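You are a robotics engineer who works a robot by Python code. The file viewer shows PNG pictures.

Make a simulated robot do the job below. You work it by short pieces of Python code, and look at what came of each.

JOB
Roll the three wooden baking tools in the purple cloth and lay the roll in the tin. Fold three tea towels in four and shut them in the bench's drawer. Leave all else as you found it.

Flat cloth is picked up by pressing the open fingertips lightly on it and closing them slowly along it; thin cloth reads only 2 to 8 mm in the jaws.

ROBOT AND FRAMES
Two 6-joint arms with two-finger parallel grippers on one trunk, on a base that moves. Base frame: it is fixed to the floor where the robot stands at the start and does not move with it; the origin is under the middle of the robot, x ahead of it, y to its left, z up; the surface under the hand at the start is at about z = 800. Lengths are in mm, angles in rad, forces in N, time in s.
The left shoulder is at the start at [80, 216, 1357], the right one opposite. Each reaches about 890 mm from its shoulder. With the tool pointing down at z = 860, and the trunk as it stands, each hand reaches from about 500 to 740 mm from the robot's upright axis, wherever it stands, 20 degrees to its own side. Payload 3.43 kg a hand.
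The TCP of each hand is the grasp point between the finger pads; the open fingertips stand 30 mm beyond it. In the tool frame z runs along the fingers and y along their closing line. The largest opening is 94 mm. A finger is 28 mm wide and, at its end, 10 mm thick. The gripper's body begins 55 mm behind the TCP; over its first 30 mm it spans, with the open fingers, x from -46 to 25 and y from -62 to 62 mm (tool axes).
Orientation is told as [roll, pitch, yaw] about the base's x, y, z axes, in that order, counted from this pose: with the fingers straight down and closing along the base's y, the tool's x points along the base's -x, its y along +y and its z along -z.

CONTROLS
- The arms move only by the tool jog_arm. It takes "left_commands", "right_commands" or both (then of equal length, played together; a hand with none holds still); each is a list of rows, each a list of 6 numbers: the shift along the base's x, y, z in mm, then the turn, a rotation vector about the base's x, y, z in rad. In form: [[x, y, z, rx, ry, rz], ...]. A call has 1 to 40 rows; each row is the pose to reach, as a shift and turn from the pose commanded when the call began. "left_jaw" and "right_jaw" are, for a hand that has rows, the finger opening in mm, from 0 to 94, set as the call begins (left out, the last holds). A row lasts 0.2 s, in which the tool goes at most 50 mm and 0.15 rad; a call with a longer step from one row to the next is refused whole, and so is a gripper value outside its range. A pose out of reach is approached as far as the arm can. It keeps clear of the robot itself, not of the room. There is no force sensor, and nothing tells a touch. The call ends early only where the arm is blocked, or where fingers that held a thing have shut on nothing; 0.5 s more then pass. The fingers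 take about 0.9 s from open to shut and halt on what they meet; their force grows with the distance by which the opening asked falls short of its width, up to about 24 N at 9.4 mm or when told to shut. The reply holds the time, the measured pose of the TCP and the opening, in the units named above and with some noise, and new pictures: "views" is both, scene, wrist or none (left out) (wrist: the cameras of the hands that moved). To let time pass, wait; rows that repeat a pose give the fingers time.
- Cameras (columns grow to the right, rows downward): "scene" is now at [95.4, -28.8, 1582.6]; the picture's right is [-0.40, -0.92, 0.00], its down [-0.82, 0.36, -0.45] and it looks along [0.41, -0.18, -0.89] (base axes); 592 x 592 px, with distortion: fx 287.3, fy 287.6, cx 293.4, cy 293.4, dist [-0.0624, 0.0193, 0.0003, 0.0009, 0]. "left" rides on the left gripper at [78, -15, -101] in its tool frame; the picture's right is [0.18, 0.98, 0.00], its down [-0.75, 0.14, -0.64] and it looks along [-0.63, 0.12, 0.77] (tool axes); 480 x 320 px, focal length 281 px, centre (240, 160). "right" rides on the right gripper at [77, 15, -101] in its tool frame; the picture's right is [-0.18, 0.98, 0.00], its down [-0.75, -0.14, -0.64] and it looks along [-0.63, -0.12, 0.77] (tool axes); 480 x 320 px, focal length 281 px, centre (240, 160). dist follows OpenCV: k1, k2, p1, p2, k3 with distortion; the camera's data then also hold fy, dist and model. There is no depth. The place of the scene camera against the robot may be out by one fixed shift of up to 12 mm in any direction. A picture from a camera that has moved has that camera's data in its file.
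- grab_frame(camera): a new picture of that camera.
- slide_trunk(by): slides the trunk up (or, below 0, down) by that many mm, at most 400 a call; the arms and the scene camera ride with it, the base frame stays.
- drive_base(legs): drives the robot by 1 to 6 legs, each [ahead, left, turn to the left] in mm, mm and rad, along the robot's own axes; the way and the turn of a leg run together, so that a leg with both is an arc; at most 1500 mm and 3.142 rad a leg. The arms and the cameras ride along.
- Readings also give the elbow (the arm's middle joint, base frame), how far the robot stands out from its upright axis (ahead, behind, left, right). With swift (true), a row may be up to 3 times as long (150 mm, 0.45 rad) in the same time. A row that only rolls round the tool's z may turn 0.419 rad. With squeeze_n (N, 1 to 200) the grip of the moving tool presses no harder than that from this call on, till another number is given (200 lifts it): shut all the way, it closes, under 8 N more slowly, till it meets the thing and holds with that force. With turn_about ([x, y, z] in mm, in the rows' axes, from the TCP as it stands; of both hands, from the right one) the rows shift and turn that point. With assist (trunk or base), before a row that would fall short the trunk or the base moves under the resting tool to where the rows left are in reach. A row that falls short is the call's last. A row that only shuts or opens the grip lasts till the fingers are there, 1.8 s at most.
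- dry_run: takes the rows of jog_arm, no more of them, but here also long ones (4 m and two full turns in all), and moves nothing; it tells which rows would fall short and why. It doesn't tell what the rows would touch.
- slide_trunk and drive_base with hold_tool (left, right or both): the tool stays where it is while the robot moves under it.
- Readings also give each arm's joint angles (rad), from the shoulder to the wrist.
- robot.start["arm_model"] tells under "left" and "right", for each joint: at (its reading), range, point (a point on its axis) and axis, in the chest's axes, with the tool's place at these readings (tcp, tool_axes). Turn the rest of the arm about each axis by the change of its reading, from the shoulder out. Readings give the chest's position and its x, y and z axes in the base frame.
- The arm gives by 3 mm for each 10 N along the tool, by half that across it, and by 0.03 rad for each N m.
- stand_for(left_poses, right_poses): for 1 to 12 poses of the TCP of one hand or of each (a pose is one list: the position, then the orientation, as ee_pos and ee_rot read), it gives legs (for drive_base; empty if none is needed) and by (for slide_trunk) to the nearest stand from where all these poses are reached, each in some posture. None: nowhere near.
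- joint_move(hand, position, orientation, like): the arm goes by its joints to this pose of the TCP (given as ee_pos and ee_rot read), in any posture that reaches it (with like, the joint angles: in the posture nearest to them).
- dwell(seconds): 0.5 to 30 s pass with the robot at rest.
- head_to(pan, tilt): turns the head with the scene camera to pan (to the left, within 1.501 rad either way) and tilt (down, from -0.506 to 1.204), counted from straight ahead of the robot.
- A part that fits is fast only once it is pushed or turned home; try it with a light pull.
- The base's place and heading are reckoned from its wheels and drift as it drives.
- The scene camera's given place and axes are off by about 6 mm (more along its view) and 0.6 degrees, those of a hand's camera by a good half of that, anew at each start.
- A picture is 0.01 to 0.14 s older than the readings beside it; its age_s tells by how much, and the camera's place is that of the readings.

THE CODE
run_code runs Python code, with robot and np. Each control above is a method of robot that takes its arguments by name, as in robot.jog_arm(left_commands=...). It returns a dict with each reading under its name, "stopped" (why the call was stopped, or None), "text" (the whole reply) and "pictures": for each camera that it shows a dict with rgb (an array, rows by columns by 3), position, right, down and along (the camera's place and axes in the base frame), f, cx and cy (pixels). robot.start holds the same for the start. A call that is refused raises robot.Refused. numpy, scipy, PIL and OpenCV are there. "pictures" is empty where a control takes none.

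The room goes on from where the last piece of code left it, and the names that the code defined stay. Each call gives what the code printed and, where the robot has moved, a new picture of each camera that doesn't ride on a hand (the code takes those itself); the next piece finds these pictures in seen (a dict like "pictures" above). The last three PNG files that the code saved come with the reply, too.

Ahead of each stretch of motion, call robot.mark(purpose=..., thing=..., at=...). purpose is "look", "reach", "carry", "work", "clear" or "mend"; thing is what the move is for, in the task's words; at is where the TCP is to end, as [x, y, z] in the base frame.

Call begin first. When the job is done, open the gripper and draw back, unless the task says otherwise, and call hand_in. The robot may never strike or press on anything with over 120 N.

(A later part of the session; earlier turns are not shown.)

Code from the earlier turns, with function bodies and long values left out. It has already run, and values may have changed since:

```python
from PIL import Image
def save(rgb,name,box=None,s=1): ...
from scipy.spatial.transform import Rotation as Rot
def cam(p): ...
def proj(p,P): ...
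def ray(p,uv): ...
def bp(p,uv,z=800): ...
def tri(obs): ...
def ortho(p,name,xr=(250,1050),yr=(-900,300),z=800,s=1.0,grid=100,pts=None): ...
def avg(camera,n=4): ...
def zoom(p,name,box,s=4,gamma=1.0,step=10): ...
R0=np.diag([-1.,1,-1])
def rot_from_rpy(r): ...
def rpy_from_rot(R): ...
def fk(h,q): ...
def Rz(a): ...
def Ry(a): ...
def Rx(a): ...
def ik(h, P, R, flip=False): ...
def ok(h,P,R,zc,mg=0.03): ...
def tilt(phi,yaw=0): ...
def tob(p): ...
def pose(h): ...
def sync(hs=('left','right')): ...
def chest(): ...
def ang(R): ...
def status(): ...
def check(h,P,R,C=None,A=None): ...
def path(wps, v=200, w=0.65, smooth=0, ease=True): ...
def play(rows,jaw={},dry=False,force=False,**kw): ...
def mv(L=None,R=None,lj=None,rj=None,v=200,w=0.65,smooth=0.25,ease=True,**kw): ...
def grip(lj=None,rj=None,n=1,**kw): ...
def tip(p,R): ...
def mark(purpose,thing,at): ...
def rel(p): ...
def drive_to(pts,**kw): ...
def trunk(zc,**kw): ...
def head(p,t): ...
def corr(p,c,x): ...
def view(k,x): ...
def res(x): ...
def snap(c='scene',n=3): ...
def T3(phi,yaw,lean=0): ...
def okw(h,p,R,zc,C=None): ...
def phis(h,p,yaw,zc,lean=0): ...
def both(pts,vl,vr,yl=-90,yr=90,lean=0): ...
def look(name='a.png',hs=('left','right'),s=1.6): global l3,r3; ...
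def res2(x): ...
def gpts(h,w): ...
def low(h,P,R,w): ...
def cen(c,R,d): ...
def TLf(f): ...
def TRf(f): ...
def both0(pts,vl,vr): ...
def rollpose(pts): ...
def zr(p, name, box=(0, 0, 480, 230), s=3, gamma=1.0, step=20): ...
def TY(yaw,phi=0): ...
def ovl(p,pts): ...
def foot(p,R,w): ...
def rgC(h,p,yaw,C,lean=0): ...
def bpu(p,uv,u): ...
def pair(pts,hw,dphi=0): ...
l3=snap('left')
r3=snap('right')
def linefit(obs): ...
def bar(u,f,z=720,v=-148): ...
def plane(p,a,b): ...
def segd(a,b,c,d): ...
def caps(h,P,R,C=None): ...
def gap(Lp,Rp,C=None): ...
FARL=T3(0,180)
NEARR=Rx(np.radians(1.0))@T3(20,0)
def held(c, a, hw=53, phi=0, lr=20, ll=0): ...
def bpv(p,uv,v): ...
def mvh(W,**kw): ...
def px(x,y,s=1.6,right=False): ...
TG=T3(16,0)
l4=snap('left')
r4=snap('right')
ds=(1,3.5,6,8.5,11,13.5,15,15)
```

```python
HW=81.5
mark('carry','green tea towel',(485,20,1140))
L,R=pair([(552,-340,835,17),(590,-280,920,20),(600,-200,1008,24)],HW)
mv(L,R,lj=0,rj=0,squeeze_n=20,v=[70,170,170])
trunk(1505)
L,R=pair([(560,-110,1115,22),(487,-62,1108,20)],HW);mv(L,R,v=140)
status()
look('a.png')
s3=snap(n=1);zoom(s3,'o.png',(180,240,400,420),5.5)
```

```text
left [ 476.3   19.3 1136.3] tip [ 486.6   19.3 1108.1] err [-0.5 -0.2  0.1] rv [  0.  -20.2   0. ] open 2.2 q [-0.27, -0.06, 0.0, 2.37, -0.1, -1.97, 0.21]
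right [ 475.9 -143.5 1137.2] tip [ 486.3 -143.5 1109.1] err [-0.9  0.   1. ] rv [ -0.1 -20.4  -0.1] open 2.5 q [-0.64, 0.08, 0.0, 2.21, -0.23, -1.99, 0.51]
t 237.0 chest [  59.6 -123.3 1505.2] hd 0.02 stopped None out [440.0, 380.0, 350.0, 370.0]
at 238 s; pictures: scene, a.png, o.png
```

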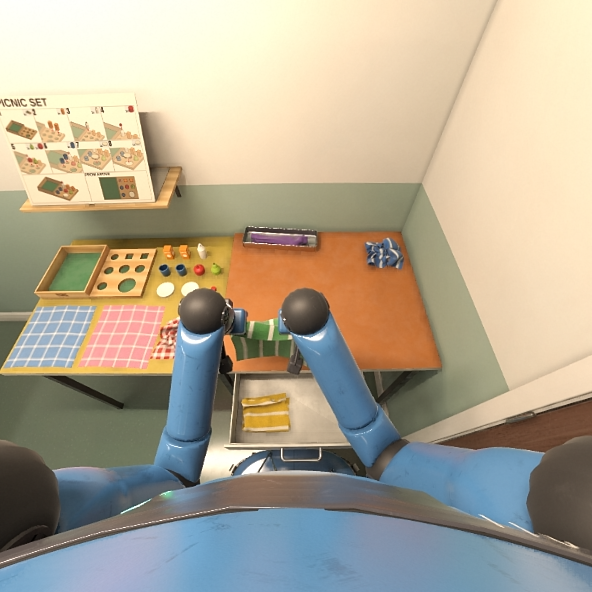

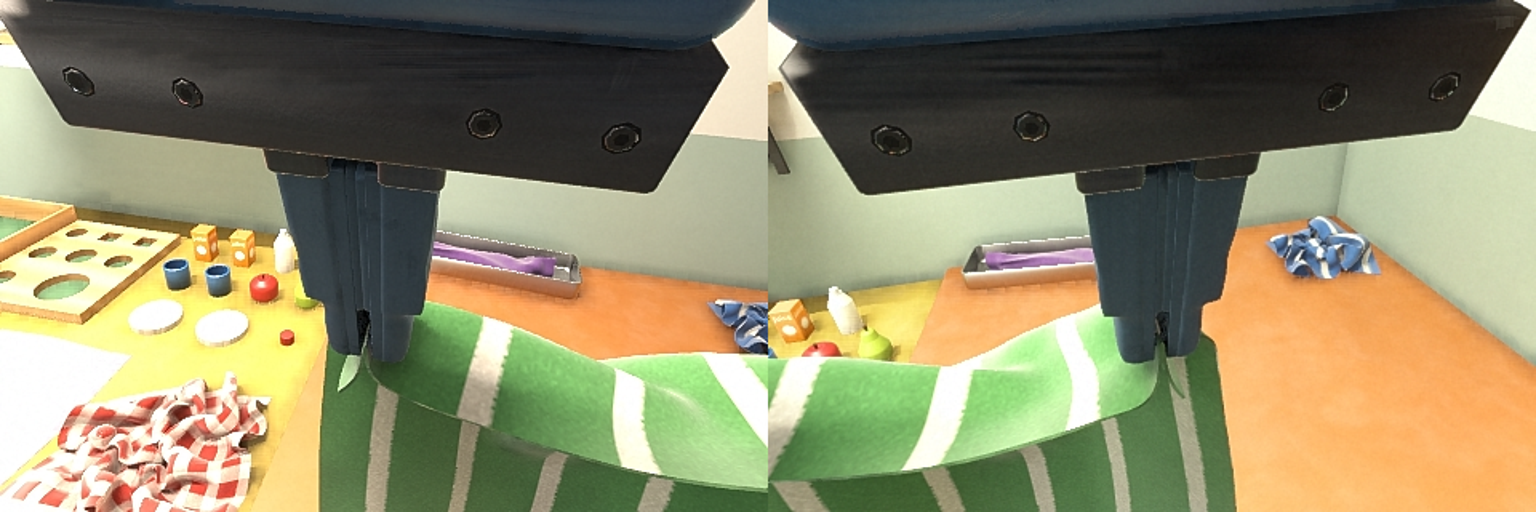

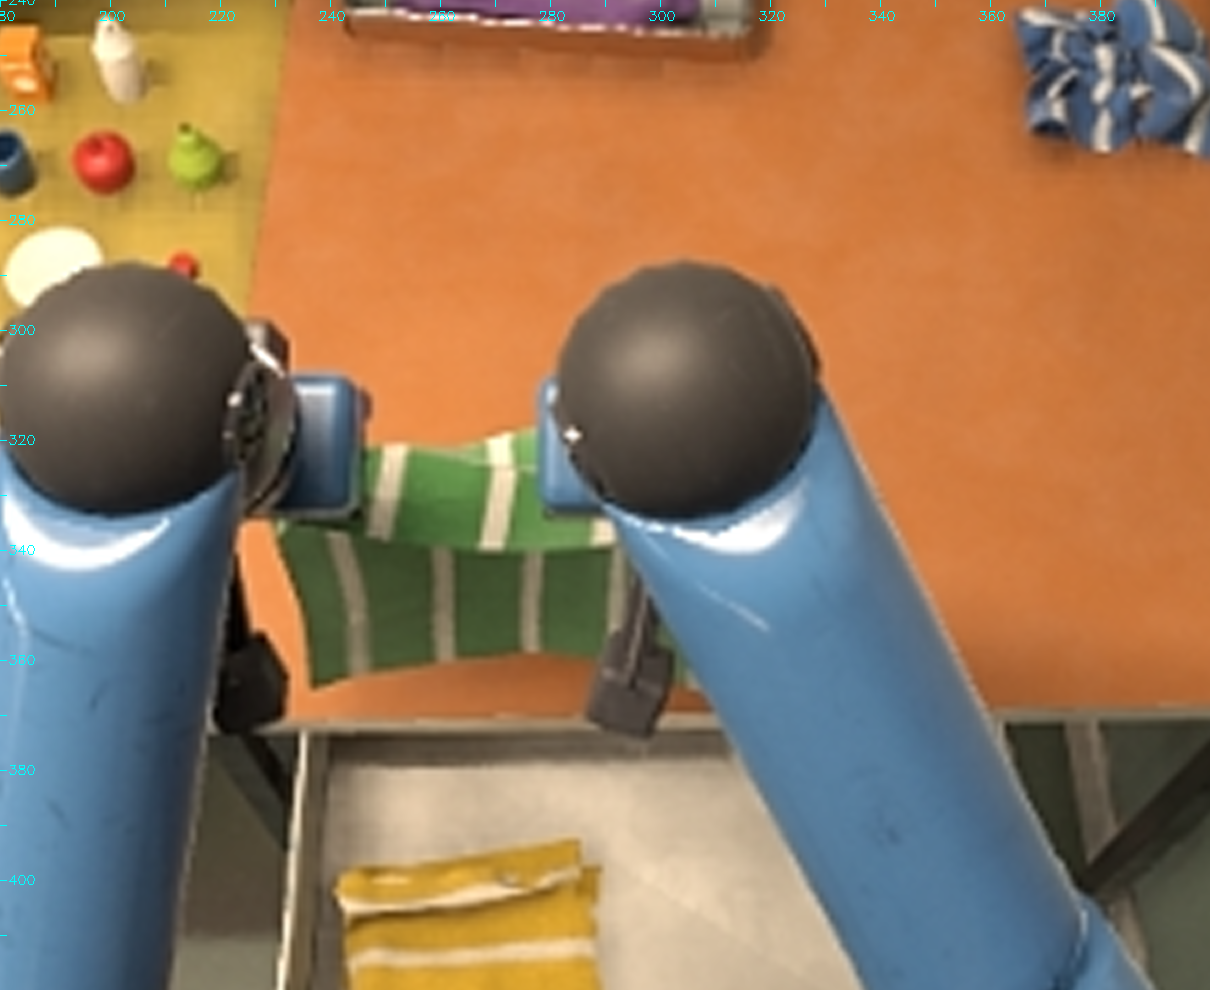

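```python
HW=86
mark('work','green tea towel',(650,24,960))
L,R=pair([(494,-62,1090,18),(535,-62,1048,12),(592,-62,988,5),(650,-62,932,0)],HW)
mv(L,R,v=110,smooth=0.15)
status()
look('a.png')
s3=snap(n=3);ortho(s3,'o.png',xr=(450,800),yr=(-300,150),z=802,s=2.5,grid=50)
```

```text
left [650.   23.6 962. ] tip [650.1  23.6 932. ] err [ 0.  -0.4  0. ] rv [ 0.1 -0.1  0.3] open 2.2 q [-0.14, 0.47, 0.0, 1.12, -0.0, -1.59, 0.14]
right [ 649.  -147.7  963.1] tip [ 649.  -147.6  933.1] err [-1.   0.3  1.1] rv [ 0.1 -0.1  0.1] open 2.5 q [-0.36, 0.57, 0.0, 0.95, 0.0, -1.52, 0.36]
t 241.6 chest [  59.5 -123.3 1505.2] hd 0.02 stopped None out [640.0, 380.0, 350.0, 370.0]
at 242 s; pictures: scene, a.png, o.png
```

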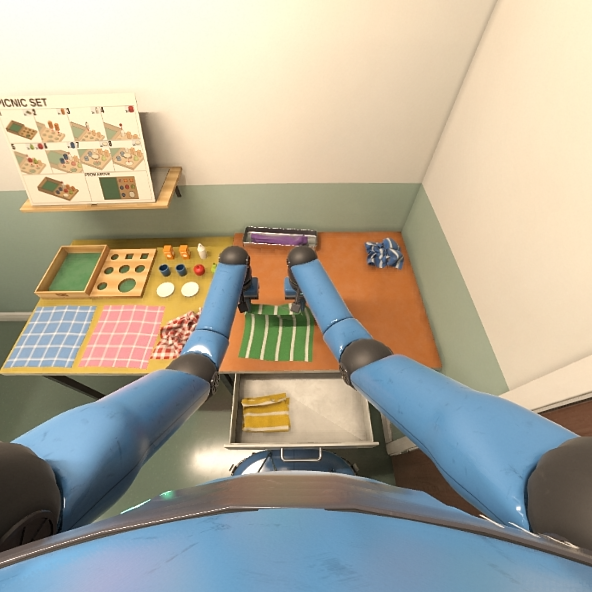

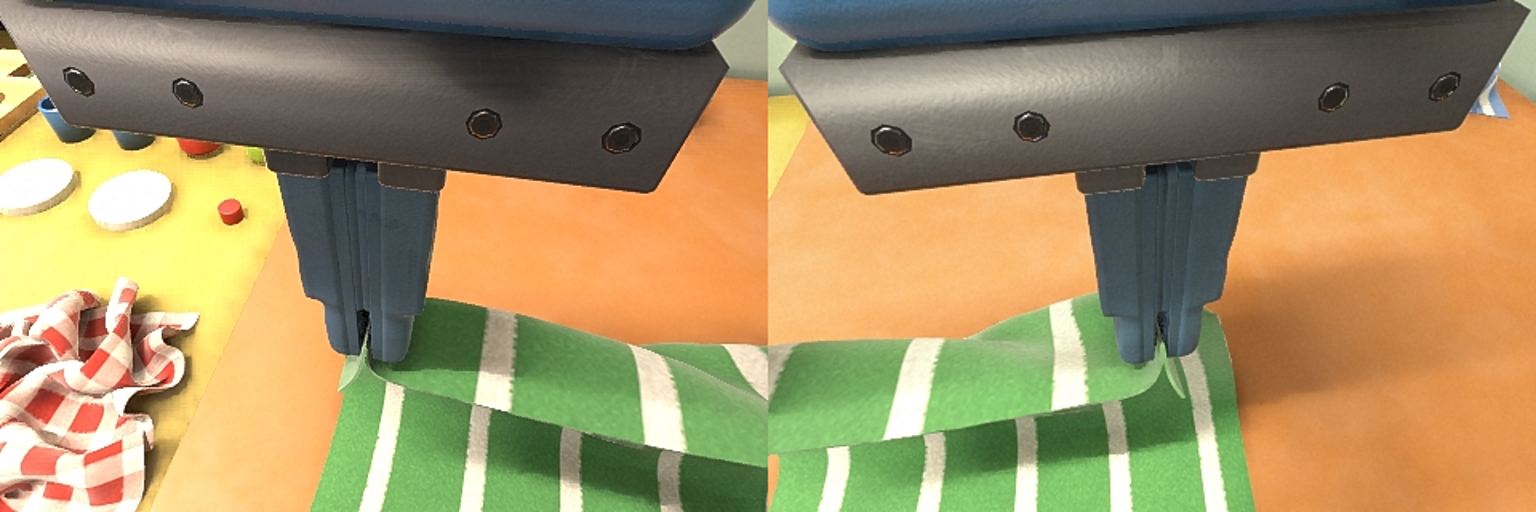

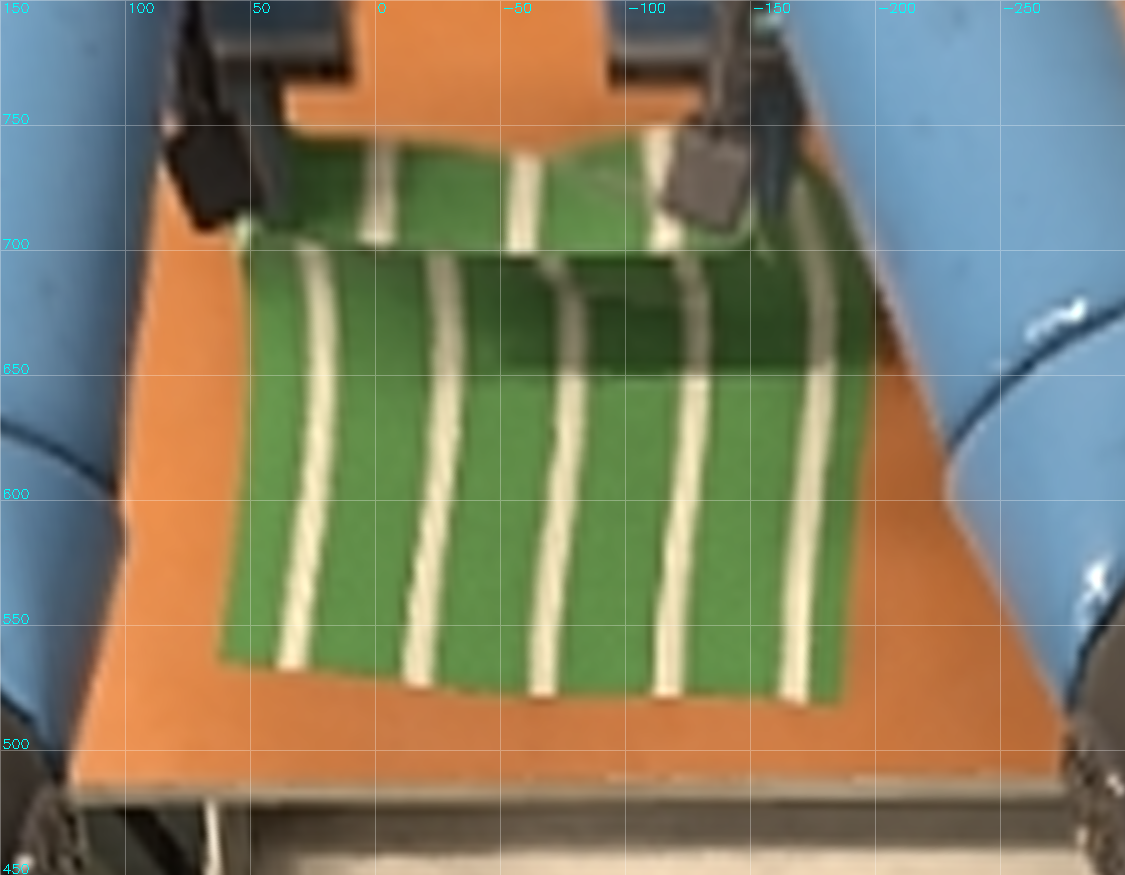

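```python
status()
```

```text
left [650.   23.6 962. ] tip [650.1  23.6 932. ] err [ 0.  -0.4  0. ] rv [ 0.1 -0.1  0.3] open 2.2 q [-0.14, 0.47, 0.0, 1.12, -0.0, -1.59, 0.14]
right [ 649.  -147.7  963.1] tip [ 649.  -147.6  933.1] err [-1.   0.3  1.1] rv [ 0.1 -0.1  0.1] open 2.5 q [-0.36, 0.57, 0.0, 0.95, 0.0, -1.52, 0.36]
t 241.6 chest [  59.5 -123.3 1505.2] hd 0.02 stopped None out [640.0, 380.0, 350.0, 370.0]
at 242 s; pictures: none, as the robot has not moved
```

```python
look('a.png')
s=snap('scene',3)
ortho(s,'b.png',xr=(200,1150),yr=(-680,200),z=800,s=1.1,grid=50)
```

```text
at 242 s; pictures: a.png, b.png
```

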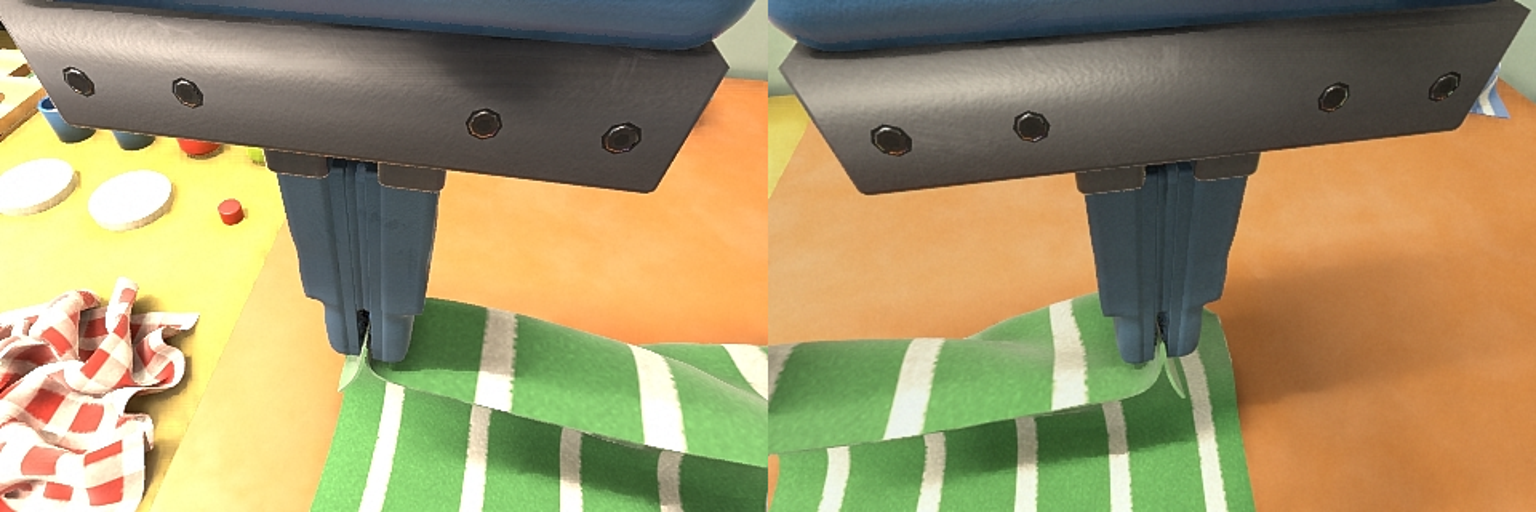

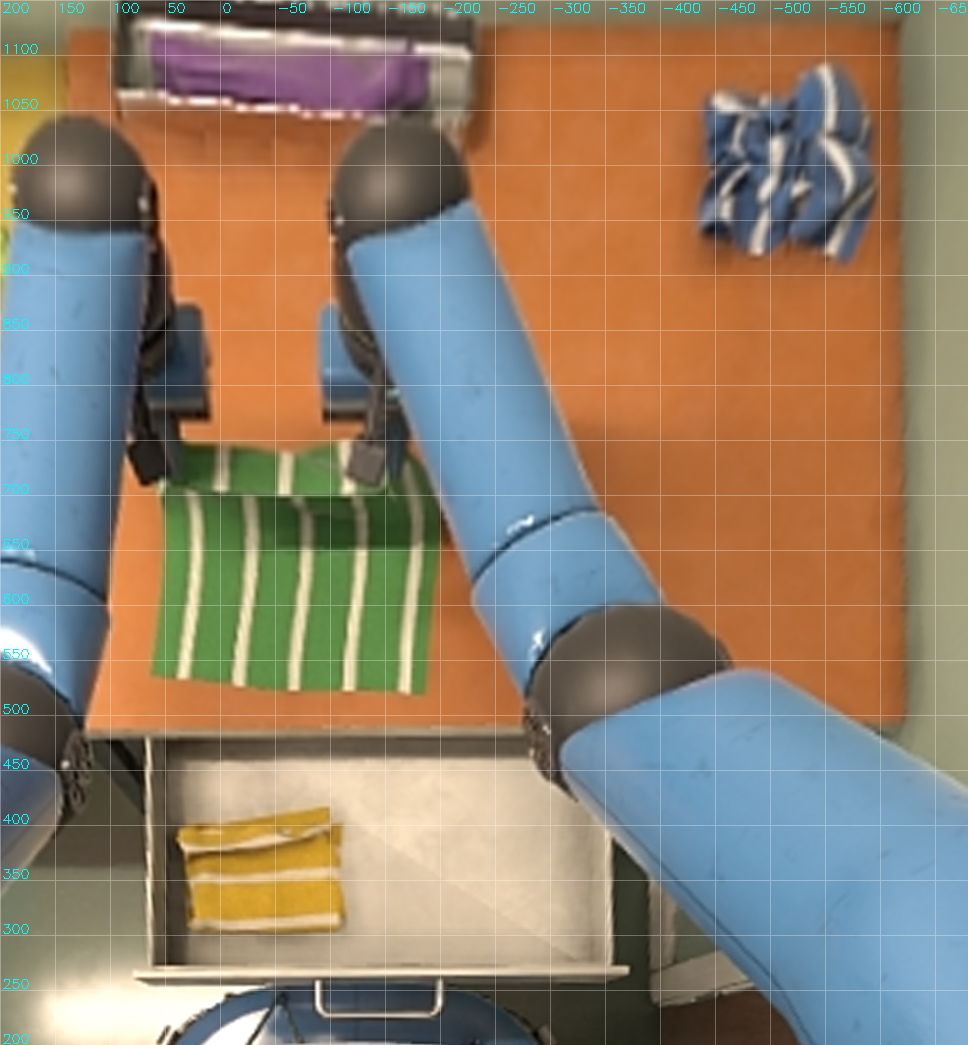

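```python
mark('work','green tea towel',(543,-64,843))
Lw=[tip((607,23,888),T3(6,-1)),tip((570,22,843),T3(12,-2.5)),tip((550,22,816),T3(16,-3))]
Rw=[tip((603,-149,888),T3(6,-1)),tip((562,-150,843),T3(12,-2.5)),tip((540,-150,816),T3(16,-3))]
mv(Lw,Rw,v=130)
status()
look('a.png')
s=snap('scene',3)
ortho(s,'b.png',xr=(450,800),yr=(-280,150),z=802,s=2.2,grid=50)
```

```text
left [541.4  21.4 845. ] tip [549.7  21.5 816.2] err [-0.3 -0.6  0.2] rv [  0.6 -16.   -2.8] open 2.2 q [-0.2, 0.04, 0.0, 1.33, -0.07, -1.09, 0.18]
right [ 531.6 -149.6  845.9] tip [ 540.  -149.5  817.1] err [-0.1  0.4  1.1] rv [  0.5 -16.4  -2.9] open 2.5 q [-0.52, 0.13, 0.0, 1.22, -0.15, -1.1, 0.62]
t 243.8 chest [  59.8 -123.4 1505.2] hd 0.02 stopped None out [510.0, 380.0, 350.0, 370.0]
at 244 s; pictures: scene, a.png, b.png
```

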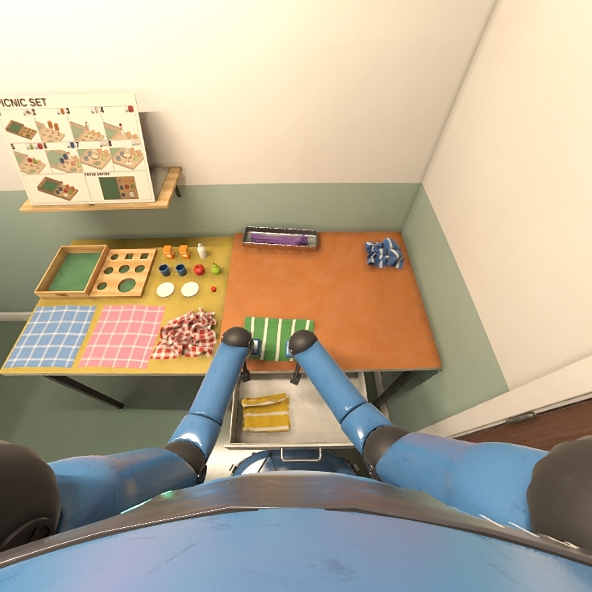

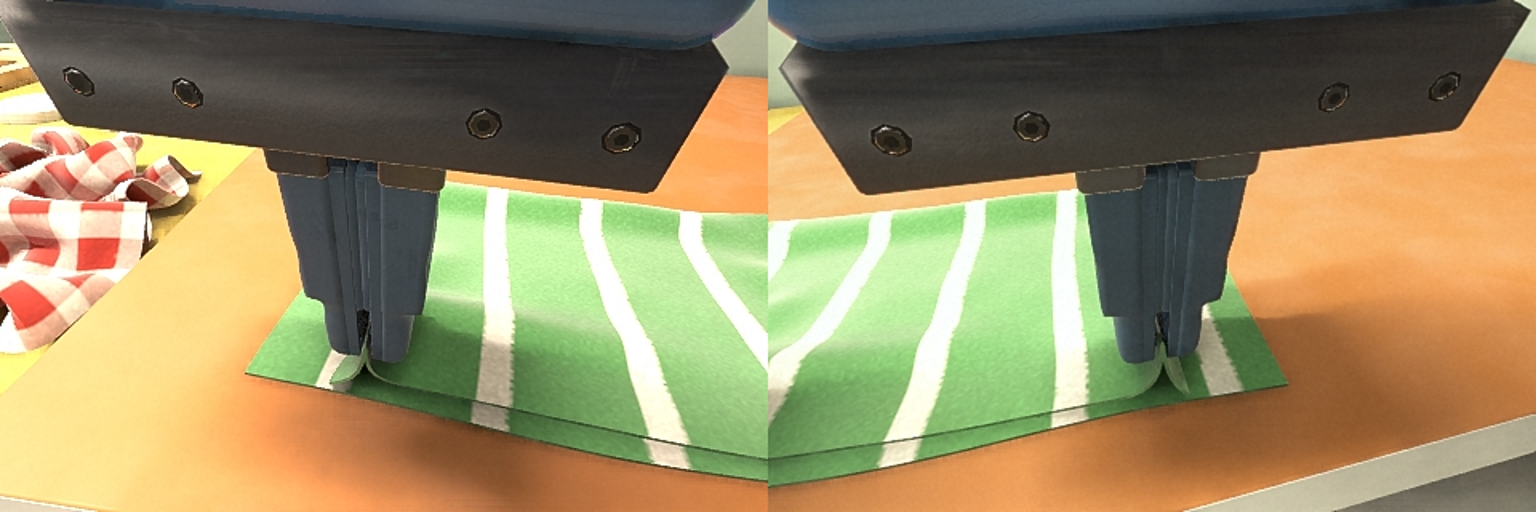

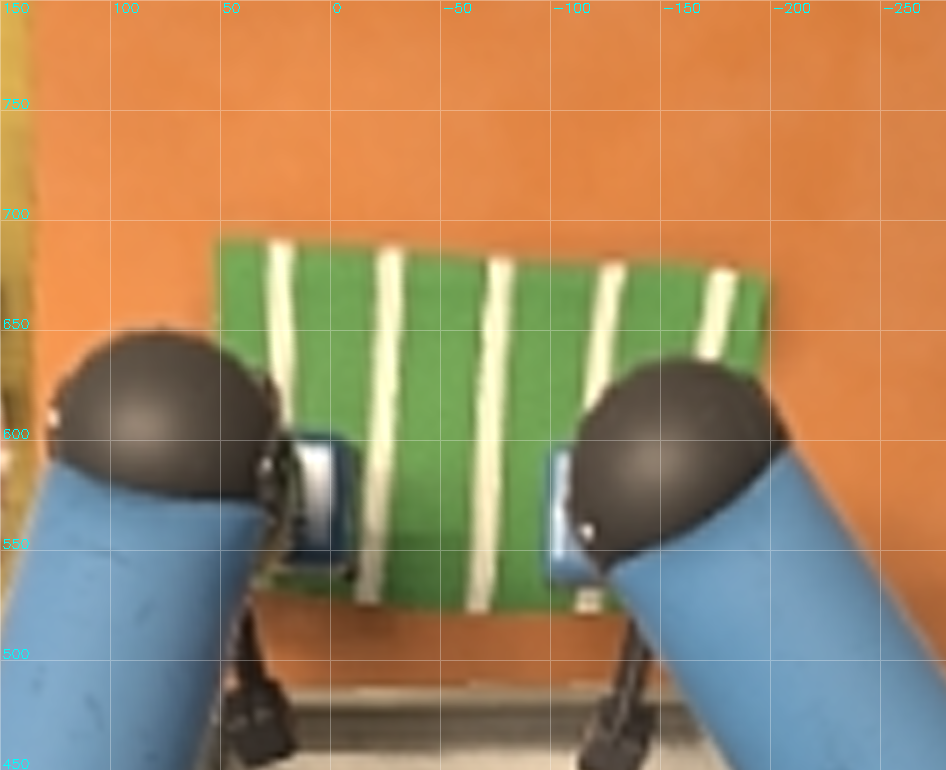

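```python
mark('work','green tea towel',(535,-64,840))
mv([tip((547,22,811),T3(16,-3))],[tip((537,-150,810.5),T3(16,-3))],v=60)
mark('clear','green tea towel',(535,-64,900))
grip(40,40,n=3)
mv([tip((545,24,830),T3(16,-3)),tip((540,30,880),T3(14,-3))],[tip((535,-152,830),T3(16,-3)),tip((530,-160,880),T3(14,-3))],v=150)
status()
look('a.png')
s=snap('scene',3)
ortho(s,'b.png',xr=(450,800),yr=(-280,150),z=802,s=2.2,grid=50)
```

```text
left [532.3  30.  909.1] tip [539.6  30.  880. ] err [-0.5  0.  -0. ] rv [  0.3 -14.2  -2.8] open 40.3 q [-0.18, -0.02, 0.0, 1.6, -0.04, -1.34, 0.14]
right [ 521.8 -160.2  909.9] tip [ 529.2 -160.   880.8] err [-0.9 -0.2  0.8] rv [  0.6 -14.2  -2.8] open 40.3 q [-0.49, 0.06, 0.0, 1.51, -0.12, -1.35, 0.55]
t 247.2 chest [  59.8 -123.3 1505.2] hd 0.02 stopped None out [500.0, 380.0, 350.0, 370.0]
at 247 s; pictures: scene, a.png, b.png
```

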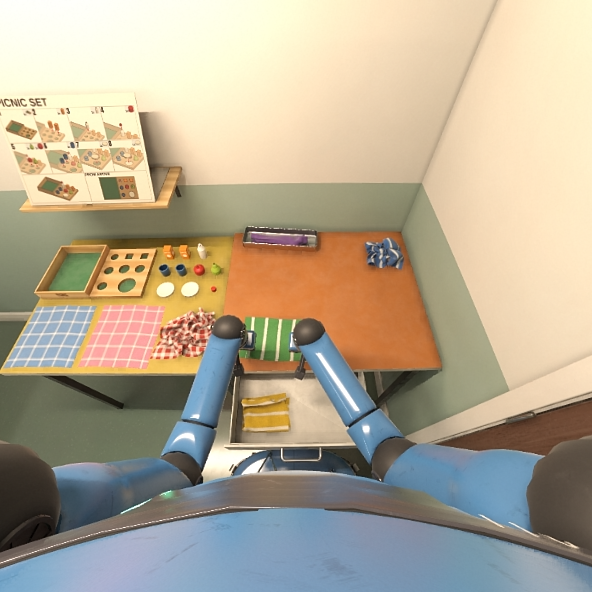

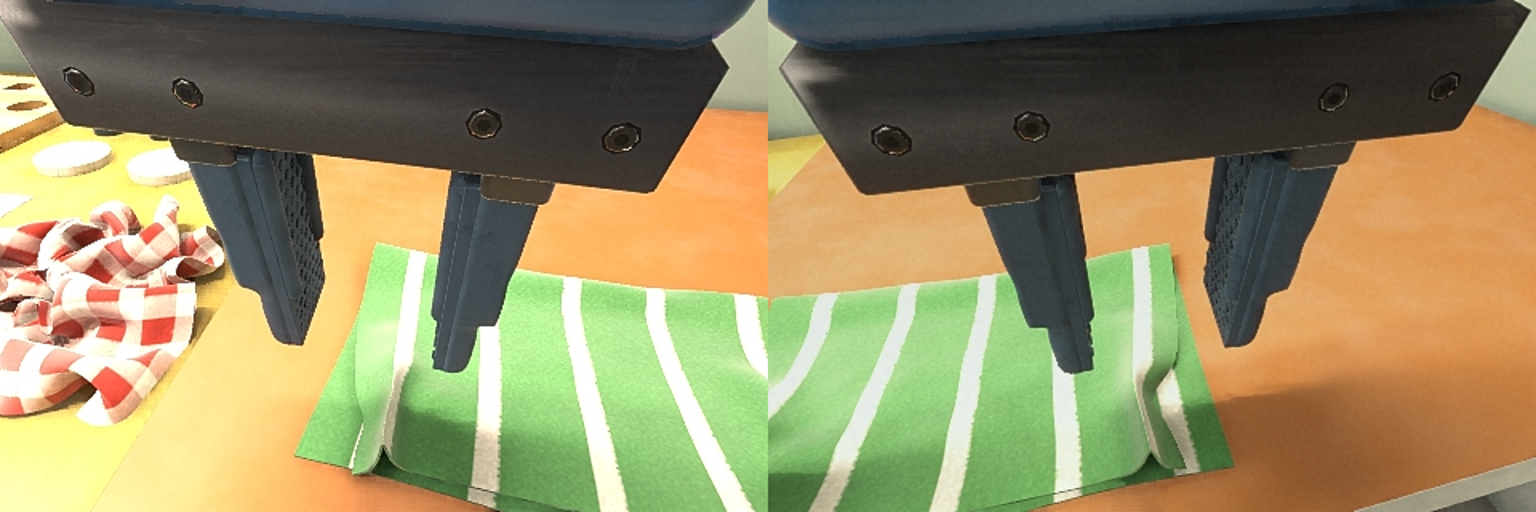

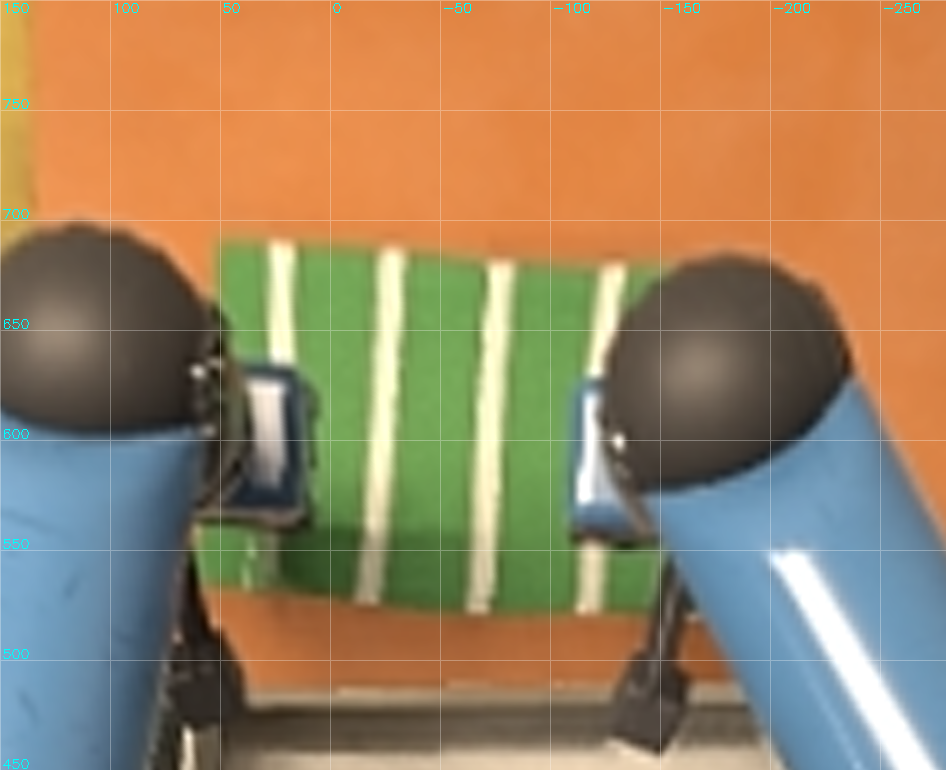

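```python
def px(x,y,s=1.6):
    x=x/s;y=y/s
    if x>=480: x-=480
    return [479-x,319-y]
print('bottom corner',bp(r3,np.array([px(1233,467)]),801))
print('crease corner',bp(r3,np.array([px(1170,243)]),806))
print('top corner',bp(r3,np.array([px(1185,467)]),804))
print('pleat',bp(r3,np.array([px(1150,450)]),815))
print('top edge',bp(r3,np.array([px(1177,340),px(1175,365),px(1160,390),px(1165,420)]),805))
print('L bottom corner',bp(l3,np.array([px(295,456)]),801),'L crease',bp(l3,np.array([px(376,243)]),806))
ortho(r3,'a.png',xr=(490,720),yr=(-240,-60),z=802,s=4,grid=20)
for n in ['FARL','NEARR']: print(n,Rot.from_matrix(globals()[n]@R0.T).as_rotvec(degrees=True))
```

```text
bottom corner [[ 515.5 -189.7  801. ]]
crease corner [[ 681.3 -206.2  806. ]]
top corner [[ 519.2 -169.4  804. ]]
pleat [[ 524.1 -156.   815. ]]
top edge [[ 589.6 -185.7  805. ]
 [ 572.9 -179.9  805. ]
 [ 559.7 -168.5  805. ]
 [ 542.8 -166.7  805. ]]
L bottom corner [[534.3  64.5 801. ]] L crease [[696.7  51.7 806. ]]
FARL [  0.   0. 180.]
NEARR [  1.  -20.   -0.2]
at 247 s; pictures: a.png
```

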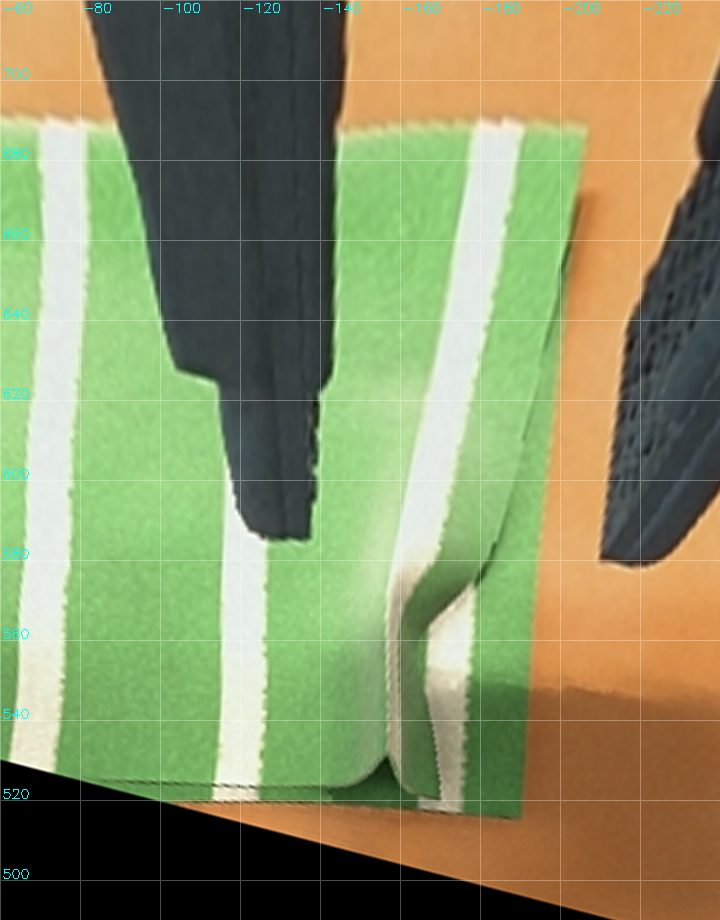

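```python
C0,A0=chest()
print(robot.start['arm_model']['left']['joints'] if 'joints' in robot.start['arm_model']['left'] else robot.start['arm_model']['left'])
C1=np.array([C0[0],C0[1],1350.])
for yawL in (-180,-184):
  for yawR in (0,-4):
    Lp=tip((657,-180,800),T3(0,yawL));Rp=tip((539,-166,804),Rz(np.radians(yawR))@NEARR)
    print(yawL,yawR,check('left',*Lp,C1,A0),check('right',*Rp,C1,A0),gap(Lp,Rp,C1))
```

```text
{'at': [-0.59708, 0.32934, 0.0, 1.66592, -0.00122, -1.99421, 0.59778], 'range': [[-1.8675, 1.8675], [-1.15192, 2.16421], [0.0, 0.0], [0.03491, 2.56563], [-2.86234, 2.86234], [-2.00713, 2.00713], [-3.00197, 3.00197]], 'point': [[79.7, 215.8, 102.1], [79.7, 215.7, 0.2], [108.8, 196.0, -102.7], [205.7, 130.1, -330.8], [294.9, 69.5, -322.6], [457.6, -41.1, -233.6], [457.7, -41.1, -303.6]], 'axis': [[-0.0002, 0.0001, 1.0], [-0.5622, -0.827, 0.0], [0.0, 0.0, 0.0], [-0.5622, -0.827, 0.0], [-0.7535, 0.5123, -0.412], [-0.5618, -0.8273, -0.0012], [-0.0018, -0.0002, 1.0]], 'slides': [False, False, False, False, False, False, False], 'tcp': [458.0, -41.1, -438.6], 'tool_axes': [[-1.0, -0.0013, -0.0018], [-0.0013, 1.0, 0.0002], [0.0018, 0.0002, -1.0]]}
-180 0 (None, array([-0.5,  0.7,  0. ,  0.7, -0. , -1.4, -2.7])) (None, array([-0.5,  0. ,  0. ,  1.8,  0.1, -1.5, -0.5])) (11, 'fore', 'wrist')
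-180 -4 (None, array([-0.5,  0.7,  0. ,  0.7, -0. , -1.4, -2.7])) (None, array([-0.5,  0. ,  0. ,  1.8,  0.2, -1.5, -0.6])) (7, 'fore', 'wrist')
-184 0 (None, array([-0.5,  0.7,  0. ,  0.7, -0. , -1.4, -2.7])) (None, array([-0.5,  0. ,  0. ,  1.8,  0.1, -1.5, -0.5])) (11, 'fore', 'wrist')
-184 -4 (None, array([-0.5,  0.7,  0. ,  0.7, -0. , -1.4, -2.7])) (None, array([-0.5,  0. ,  0. ,  1.8,  0.2, -1.5, -0.6])) (7, 'fore', 'wrist')
at 247 s; pictures: none, as the robot has not moved
```

```python
print('yellow',gap(tip((646,-173,800),FARL),tip((540,-170,804),NEARR),C1))
for zc in (1330,1350,1365,1380):
    C1=np.array([C0[0],C0[1],zc])
    for tl in (20,23):
        Lp=tip((657,-180,800),T3(0,-183));Rp=tip((539,-166,804),Rx(np.radians(1))@T3(tl,0))
        try: print(zc,tl,okw('left',(657,-180,800),T3(0,-183),zc),gap(Lp,Rp,C1))
        except Exception as e: print(zc,tl,'x')
C1=np.array([C0[0],C0[1],1350.])
Lw=[tip((580,10,940),T3(6,-60)),tip((625,-70,985),T3(0,-125)),tip((657,-180,1000),T3(0,-183))]
Rw=[tip((528,-175,930),T3(16,-2)),tip((530,-180,975),T3(19,-1)),tip((539,-166,1000),NEARR)]
rows=path({'left':Lw,'right':Rw},220,0.72,0.25)
print(len(rows['left']),play(rows,dry=True))
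print([gap(a,b) for a,b in zip(rows['left'],rows['right'])][::2])
```

```text
yellow (8, 'fore', 'wrist')
1330 20 True (4, 'fore', 'wrist')
1330 23 True (11, 'fore', 'wrist')
1350 20 True (11, 'fore', 'wrist')
1350 23 True (19, 'fore', 'wrist')
1365 20 True (18, 'fore', 'wrist')
1365 23 True (27, 'fore', 'wrist')
1380 20 True (28, 'fore', 'wrist')
1380 23 True (38, 'fore', 'wrist')
24 True
[(42, 'body', 'body'), (45, 'body', 'body'), (51, 'body', 'body'), (58, 'body', 'body'), (61, 'body', 'body'), (59, 'body', 'body'), (61, 'body', 'body'), (66, 'blk', 'body'), (60, 'fore', 'wrist'), (39, 'fore', 'wrist'), (19, 'fore', 'wrist'), (2, 'fore', 'wrist')]
at 247 s; pictures: none, as the robot has not moved
```

```python
Lw=[tip((580,10,925),T3(6,-60)),tip((625,-70,955),T3(0,-125)),tip((657,-180,962),T3(0,-183))]
Rw=[tip((528,-172,915),T3(16,-2)),tip((530,-175,950),T3(19,-1)),tip((536,-166,962),NEARR)]
rows=path({'left':Lw,'right':Rw},220,0.72,0.25)
g=[gap(a,b) for a,b in zip(rows['left'],rows['right'])];print(min(g))
if min(g)[0]>10:
    mark('reach','green tea towel',(657,-180,867))
    play(rows,{'left':34,'right':36})
    trunk(1380)
    status()
    look('a.png')
    ortho(r3,'b.png',xr=(490,720),yr=(-240,-60),z=802,s=4,grid=20)
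    ortho(l3,'c.png',xr=(490,720),yr=(-240,-60),z=802,s=4,grid=20)
```

```text
(12, 'fore', 'wrist')
left [ 656.2 -180.1  867.5] tip [ 656.1 -180.1  837.5] err [0. 0. 0.] rv [  0.4  -0.  177.1] open 34.2 q [-0.48, 0.74, 0.0, 0.74, 0.0, -1.48, -2.71]
right [ 525.8 -166.   866.2] tip [ 536.1 -165.5  838. ] err [0. 0. 0.] rv [  0.9 -20.1  -0. ] open 36.4 q [-0.49, 0.01, 0.0, 1.8, -0.15, -1.5, 0.48]
t 254.5 chest [  59.5 -123.3 1379.9] hd 0.02 stopped None out [700.0, 380.0, 350.0, 370.0]
at 255 s; pictures: scene, a.png, b.png, c.png
```

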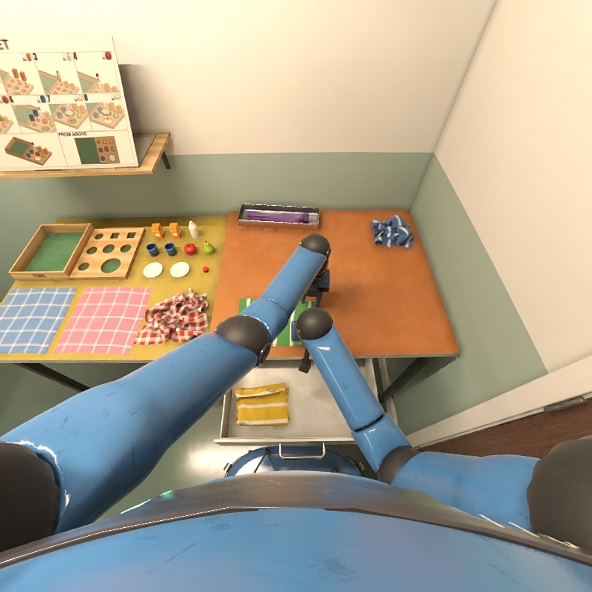

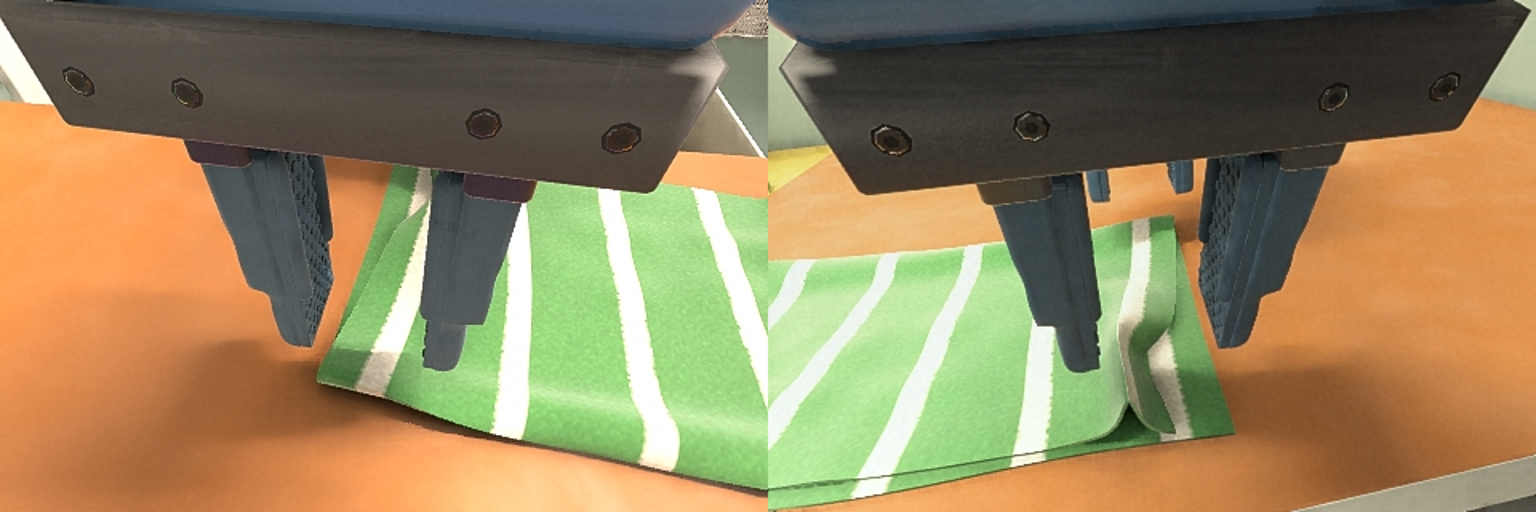

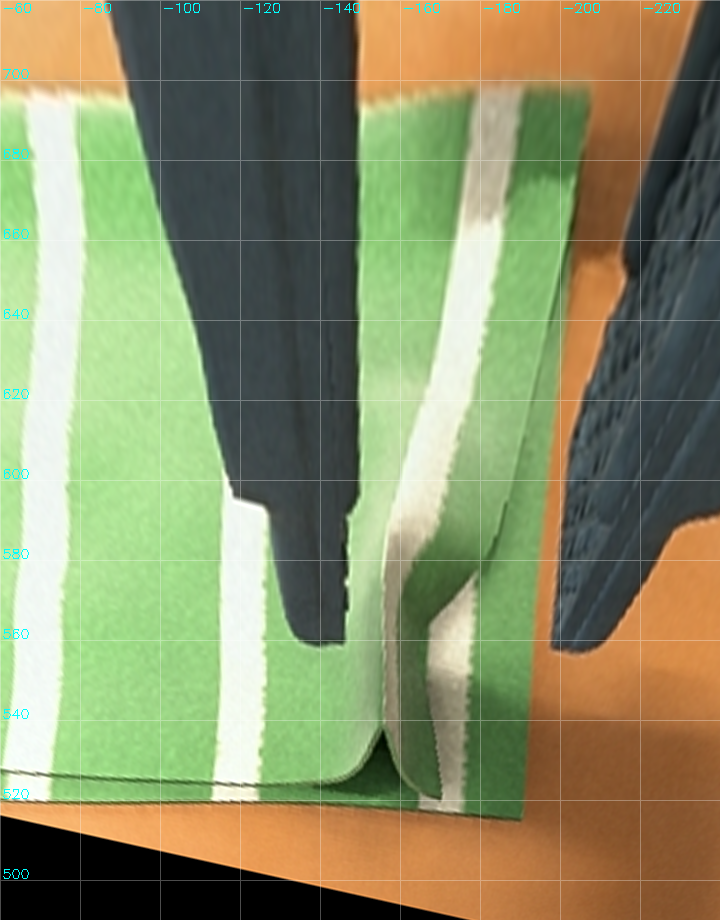

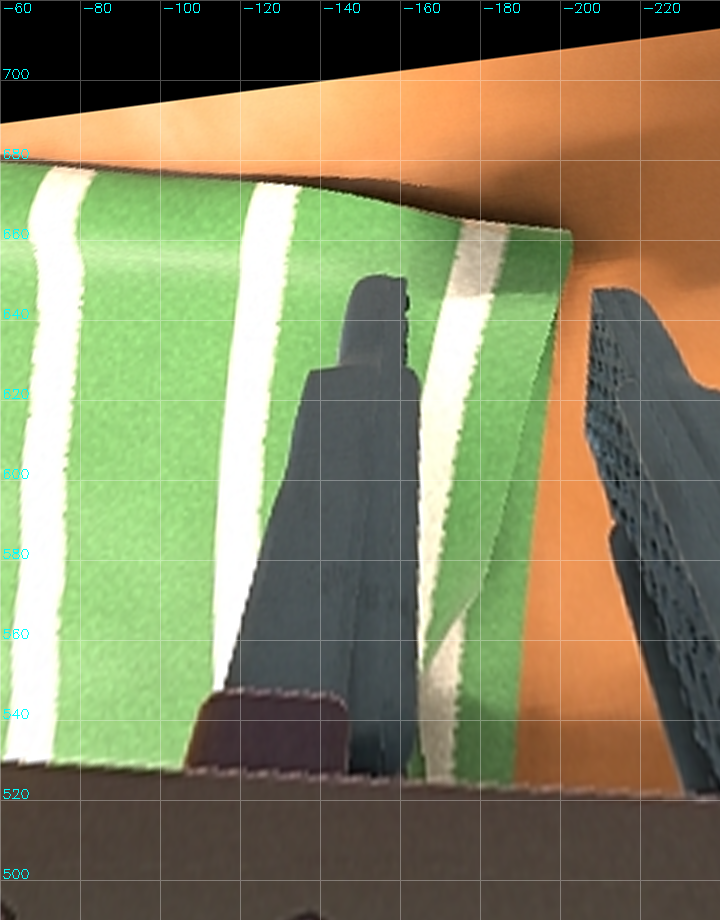

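```python
mark('reach','green tea towel',(650,-166,830))
RL=T3(0,-183)
mv([tip((650,-179,815),RL),tip((650,-179,800),RL)],[tip((538,-164.5,819),NEARR),tip((538,-164.5,804),NEARR)],rj=39,v=[80,40],smooth=0)
status()
n=8
rows={'left':[tip((650,-179+13*min(1,(i+1)/7),800),RL) for i in range(n)],'right':[tip((538,-164.5+14*min(1,(i+1)/7),804),NEARR) for i in range(n)]}
play(rows,{'left':0,'right':0},squeeze_n=7)
status()
look('a.png')
```

```text
left [ 650.4 -179.2  832.1] tip [ 650.4 -179.2  802.1] err [ 0.4 -0.2  2.1] rv [  0.    0.2 177.1] open 34.2 q [-0.49, 0.77, 0.0, 0.57, 0.0, -1.34, -2.7]
right [ 527.2 -165.4  834.6] tip [ 537.6 -164.8  806.5] err [-0.5 -0.4  2.4] rv [  1.3 -20.2  -0.1] open 39.2 q [-0.49, 0.01, 0.0, 1.7, -0.15, -1.39, 0.5]
t 256.0 chest [  58.4 -123.2 1380. ] hd 0.02 stopped None out [700.0, 380.0, 350.0, 370.0]
left [ 650.5 -166.5  832.6] tip [ 650.6 -166.6  802.6] err [ 0.5 -0.5  2.6] rv [ -0.4   0.3 176.9] open 9.2 q [-0.47, 0.72, 0.0, 0.67, 0.0, -1.38, -2.73]
right [ 527.4 -150.8  834.8] tip [ 537.8 -150.1  806.6] err [-0.3  0.2  2.6] rv [  1.4 -20.1  -0.6] open 11.2 q [-0.52, 0.03, 0.0, 1.68, -0.16, -1.4, 0.54]
t 258.4 chest [  58.4 -123.3 1379.8] hd 0.03 stopped None out [700.0, 380.0, 350.0, 370.0]
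at 258 s; pictures: scene, a.png
```

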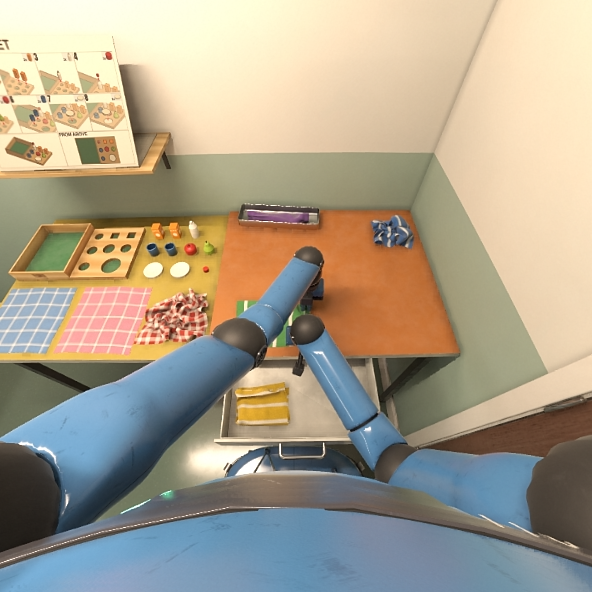

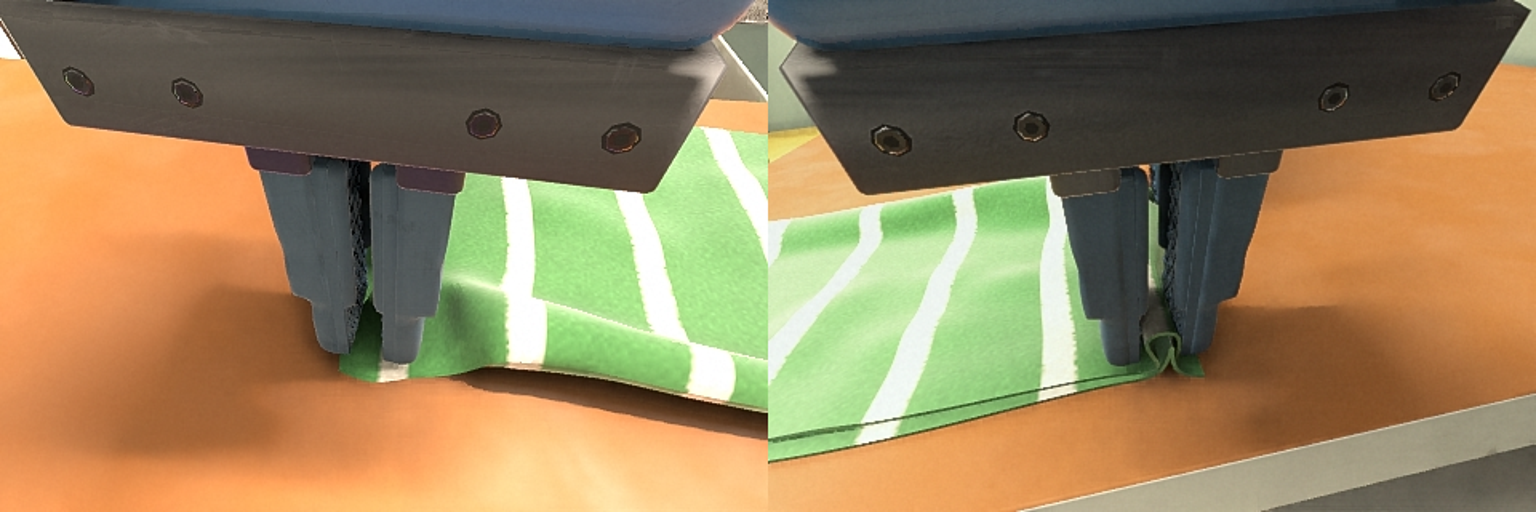

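```python
l3=snap('left',3);r3=snap('right',3)
zr(l3,'a.png',box=(140,50,340,220),s=6,gamma=0.7)
zr(r3,'b.png',box=(140,50,340,220),s=6,gamma=0.7)
ortho(l3,'c.png',xr=(560,720),yr=(-220,-40),z=803,s=5,grid=20)
```

```text
at 258 s; pictures: a.png, b.png, c.png
```

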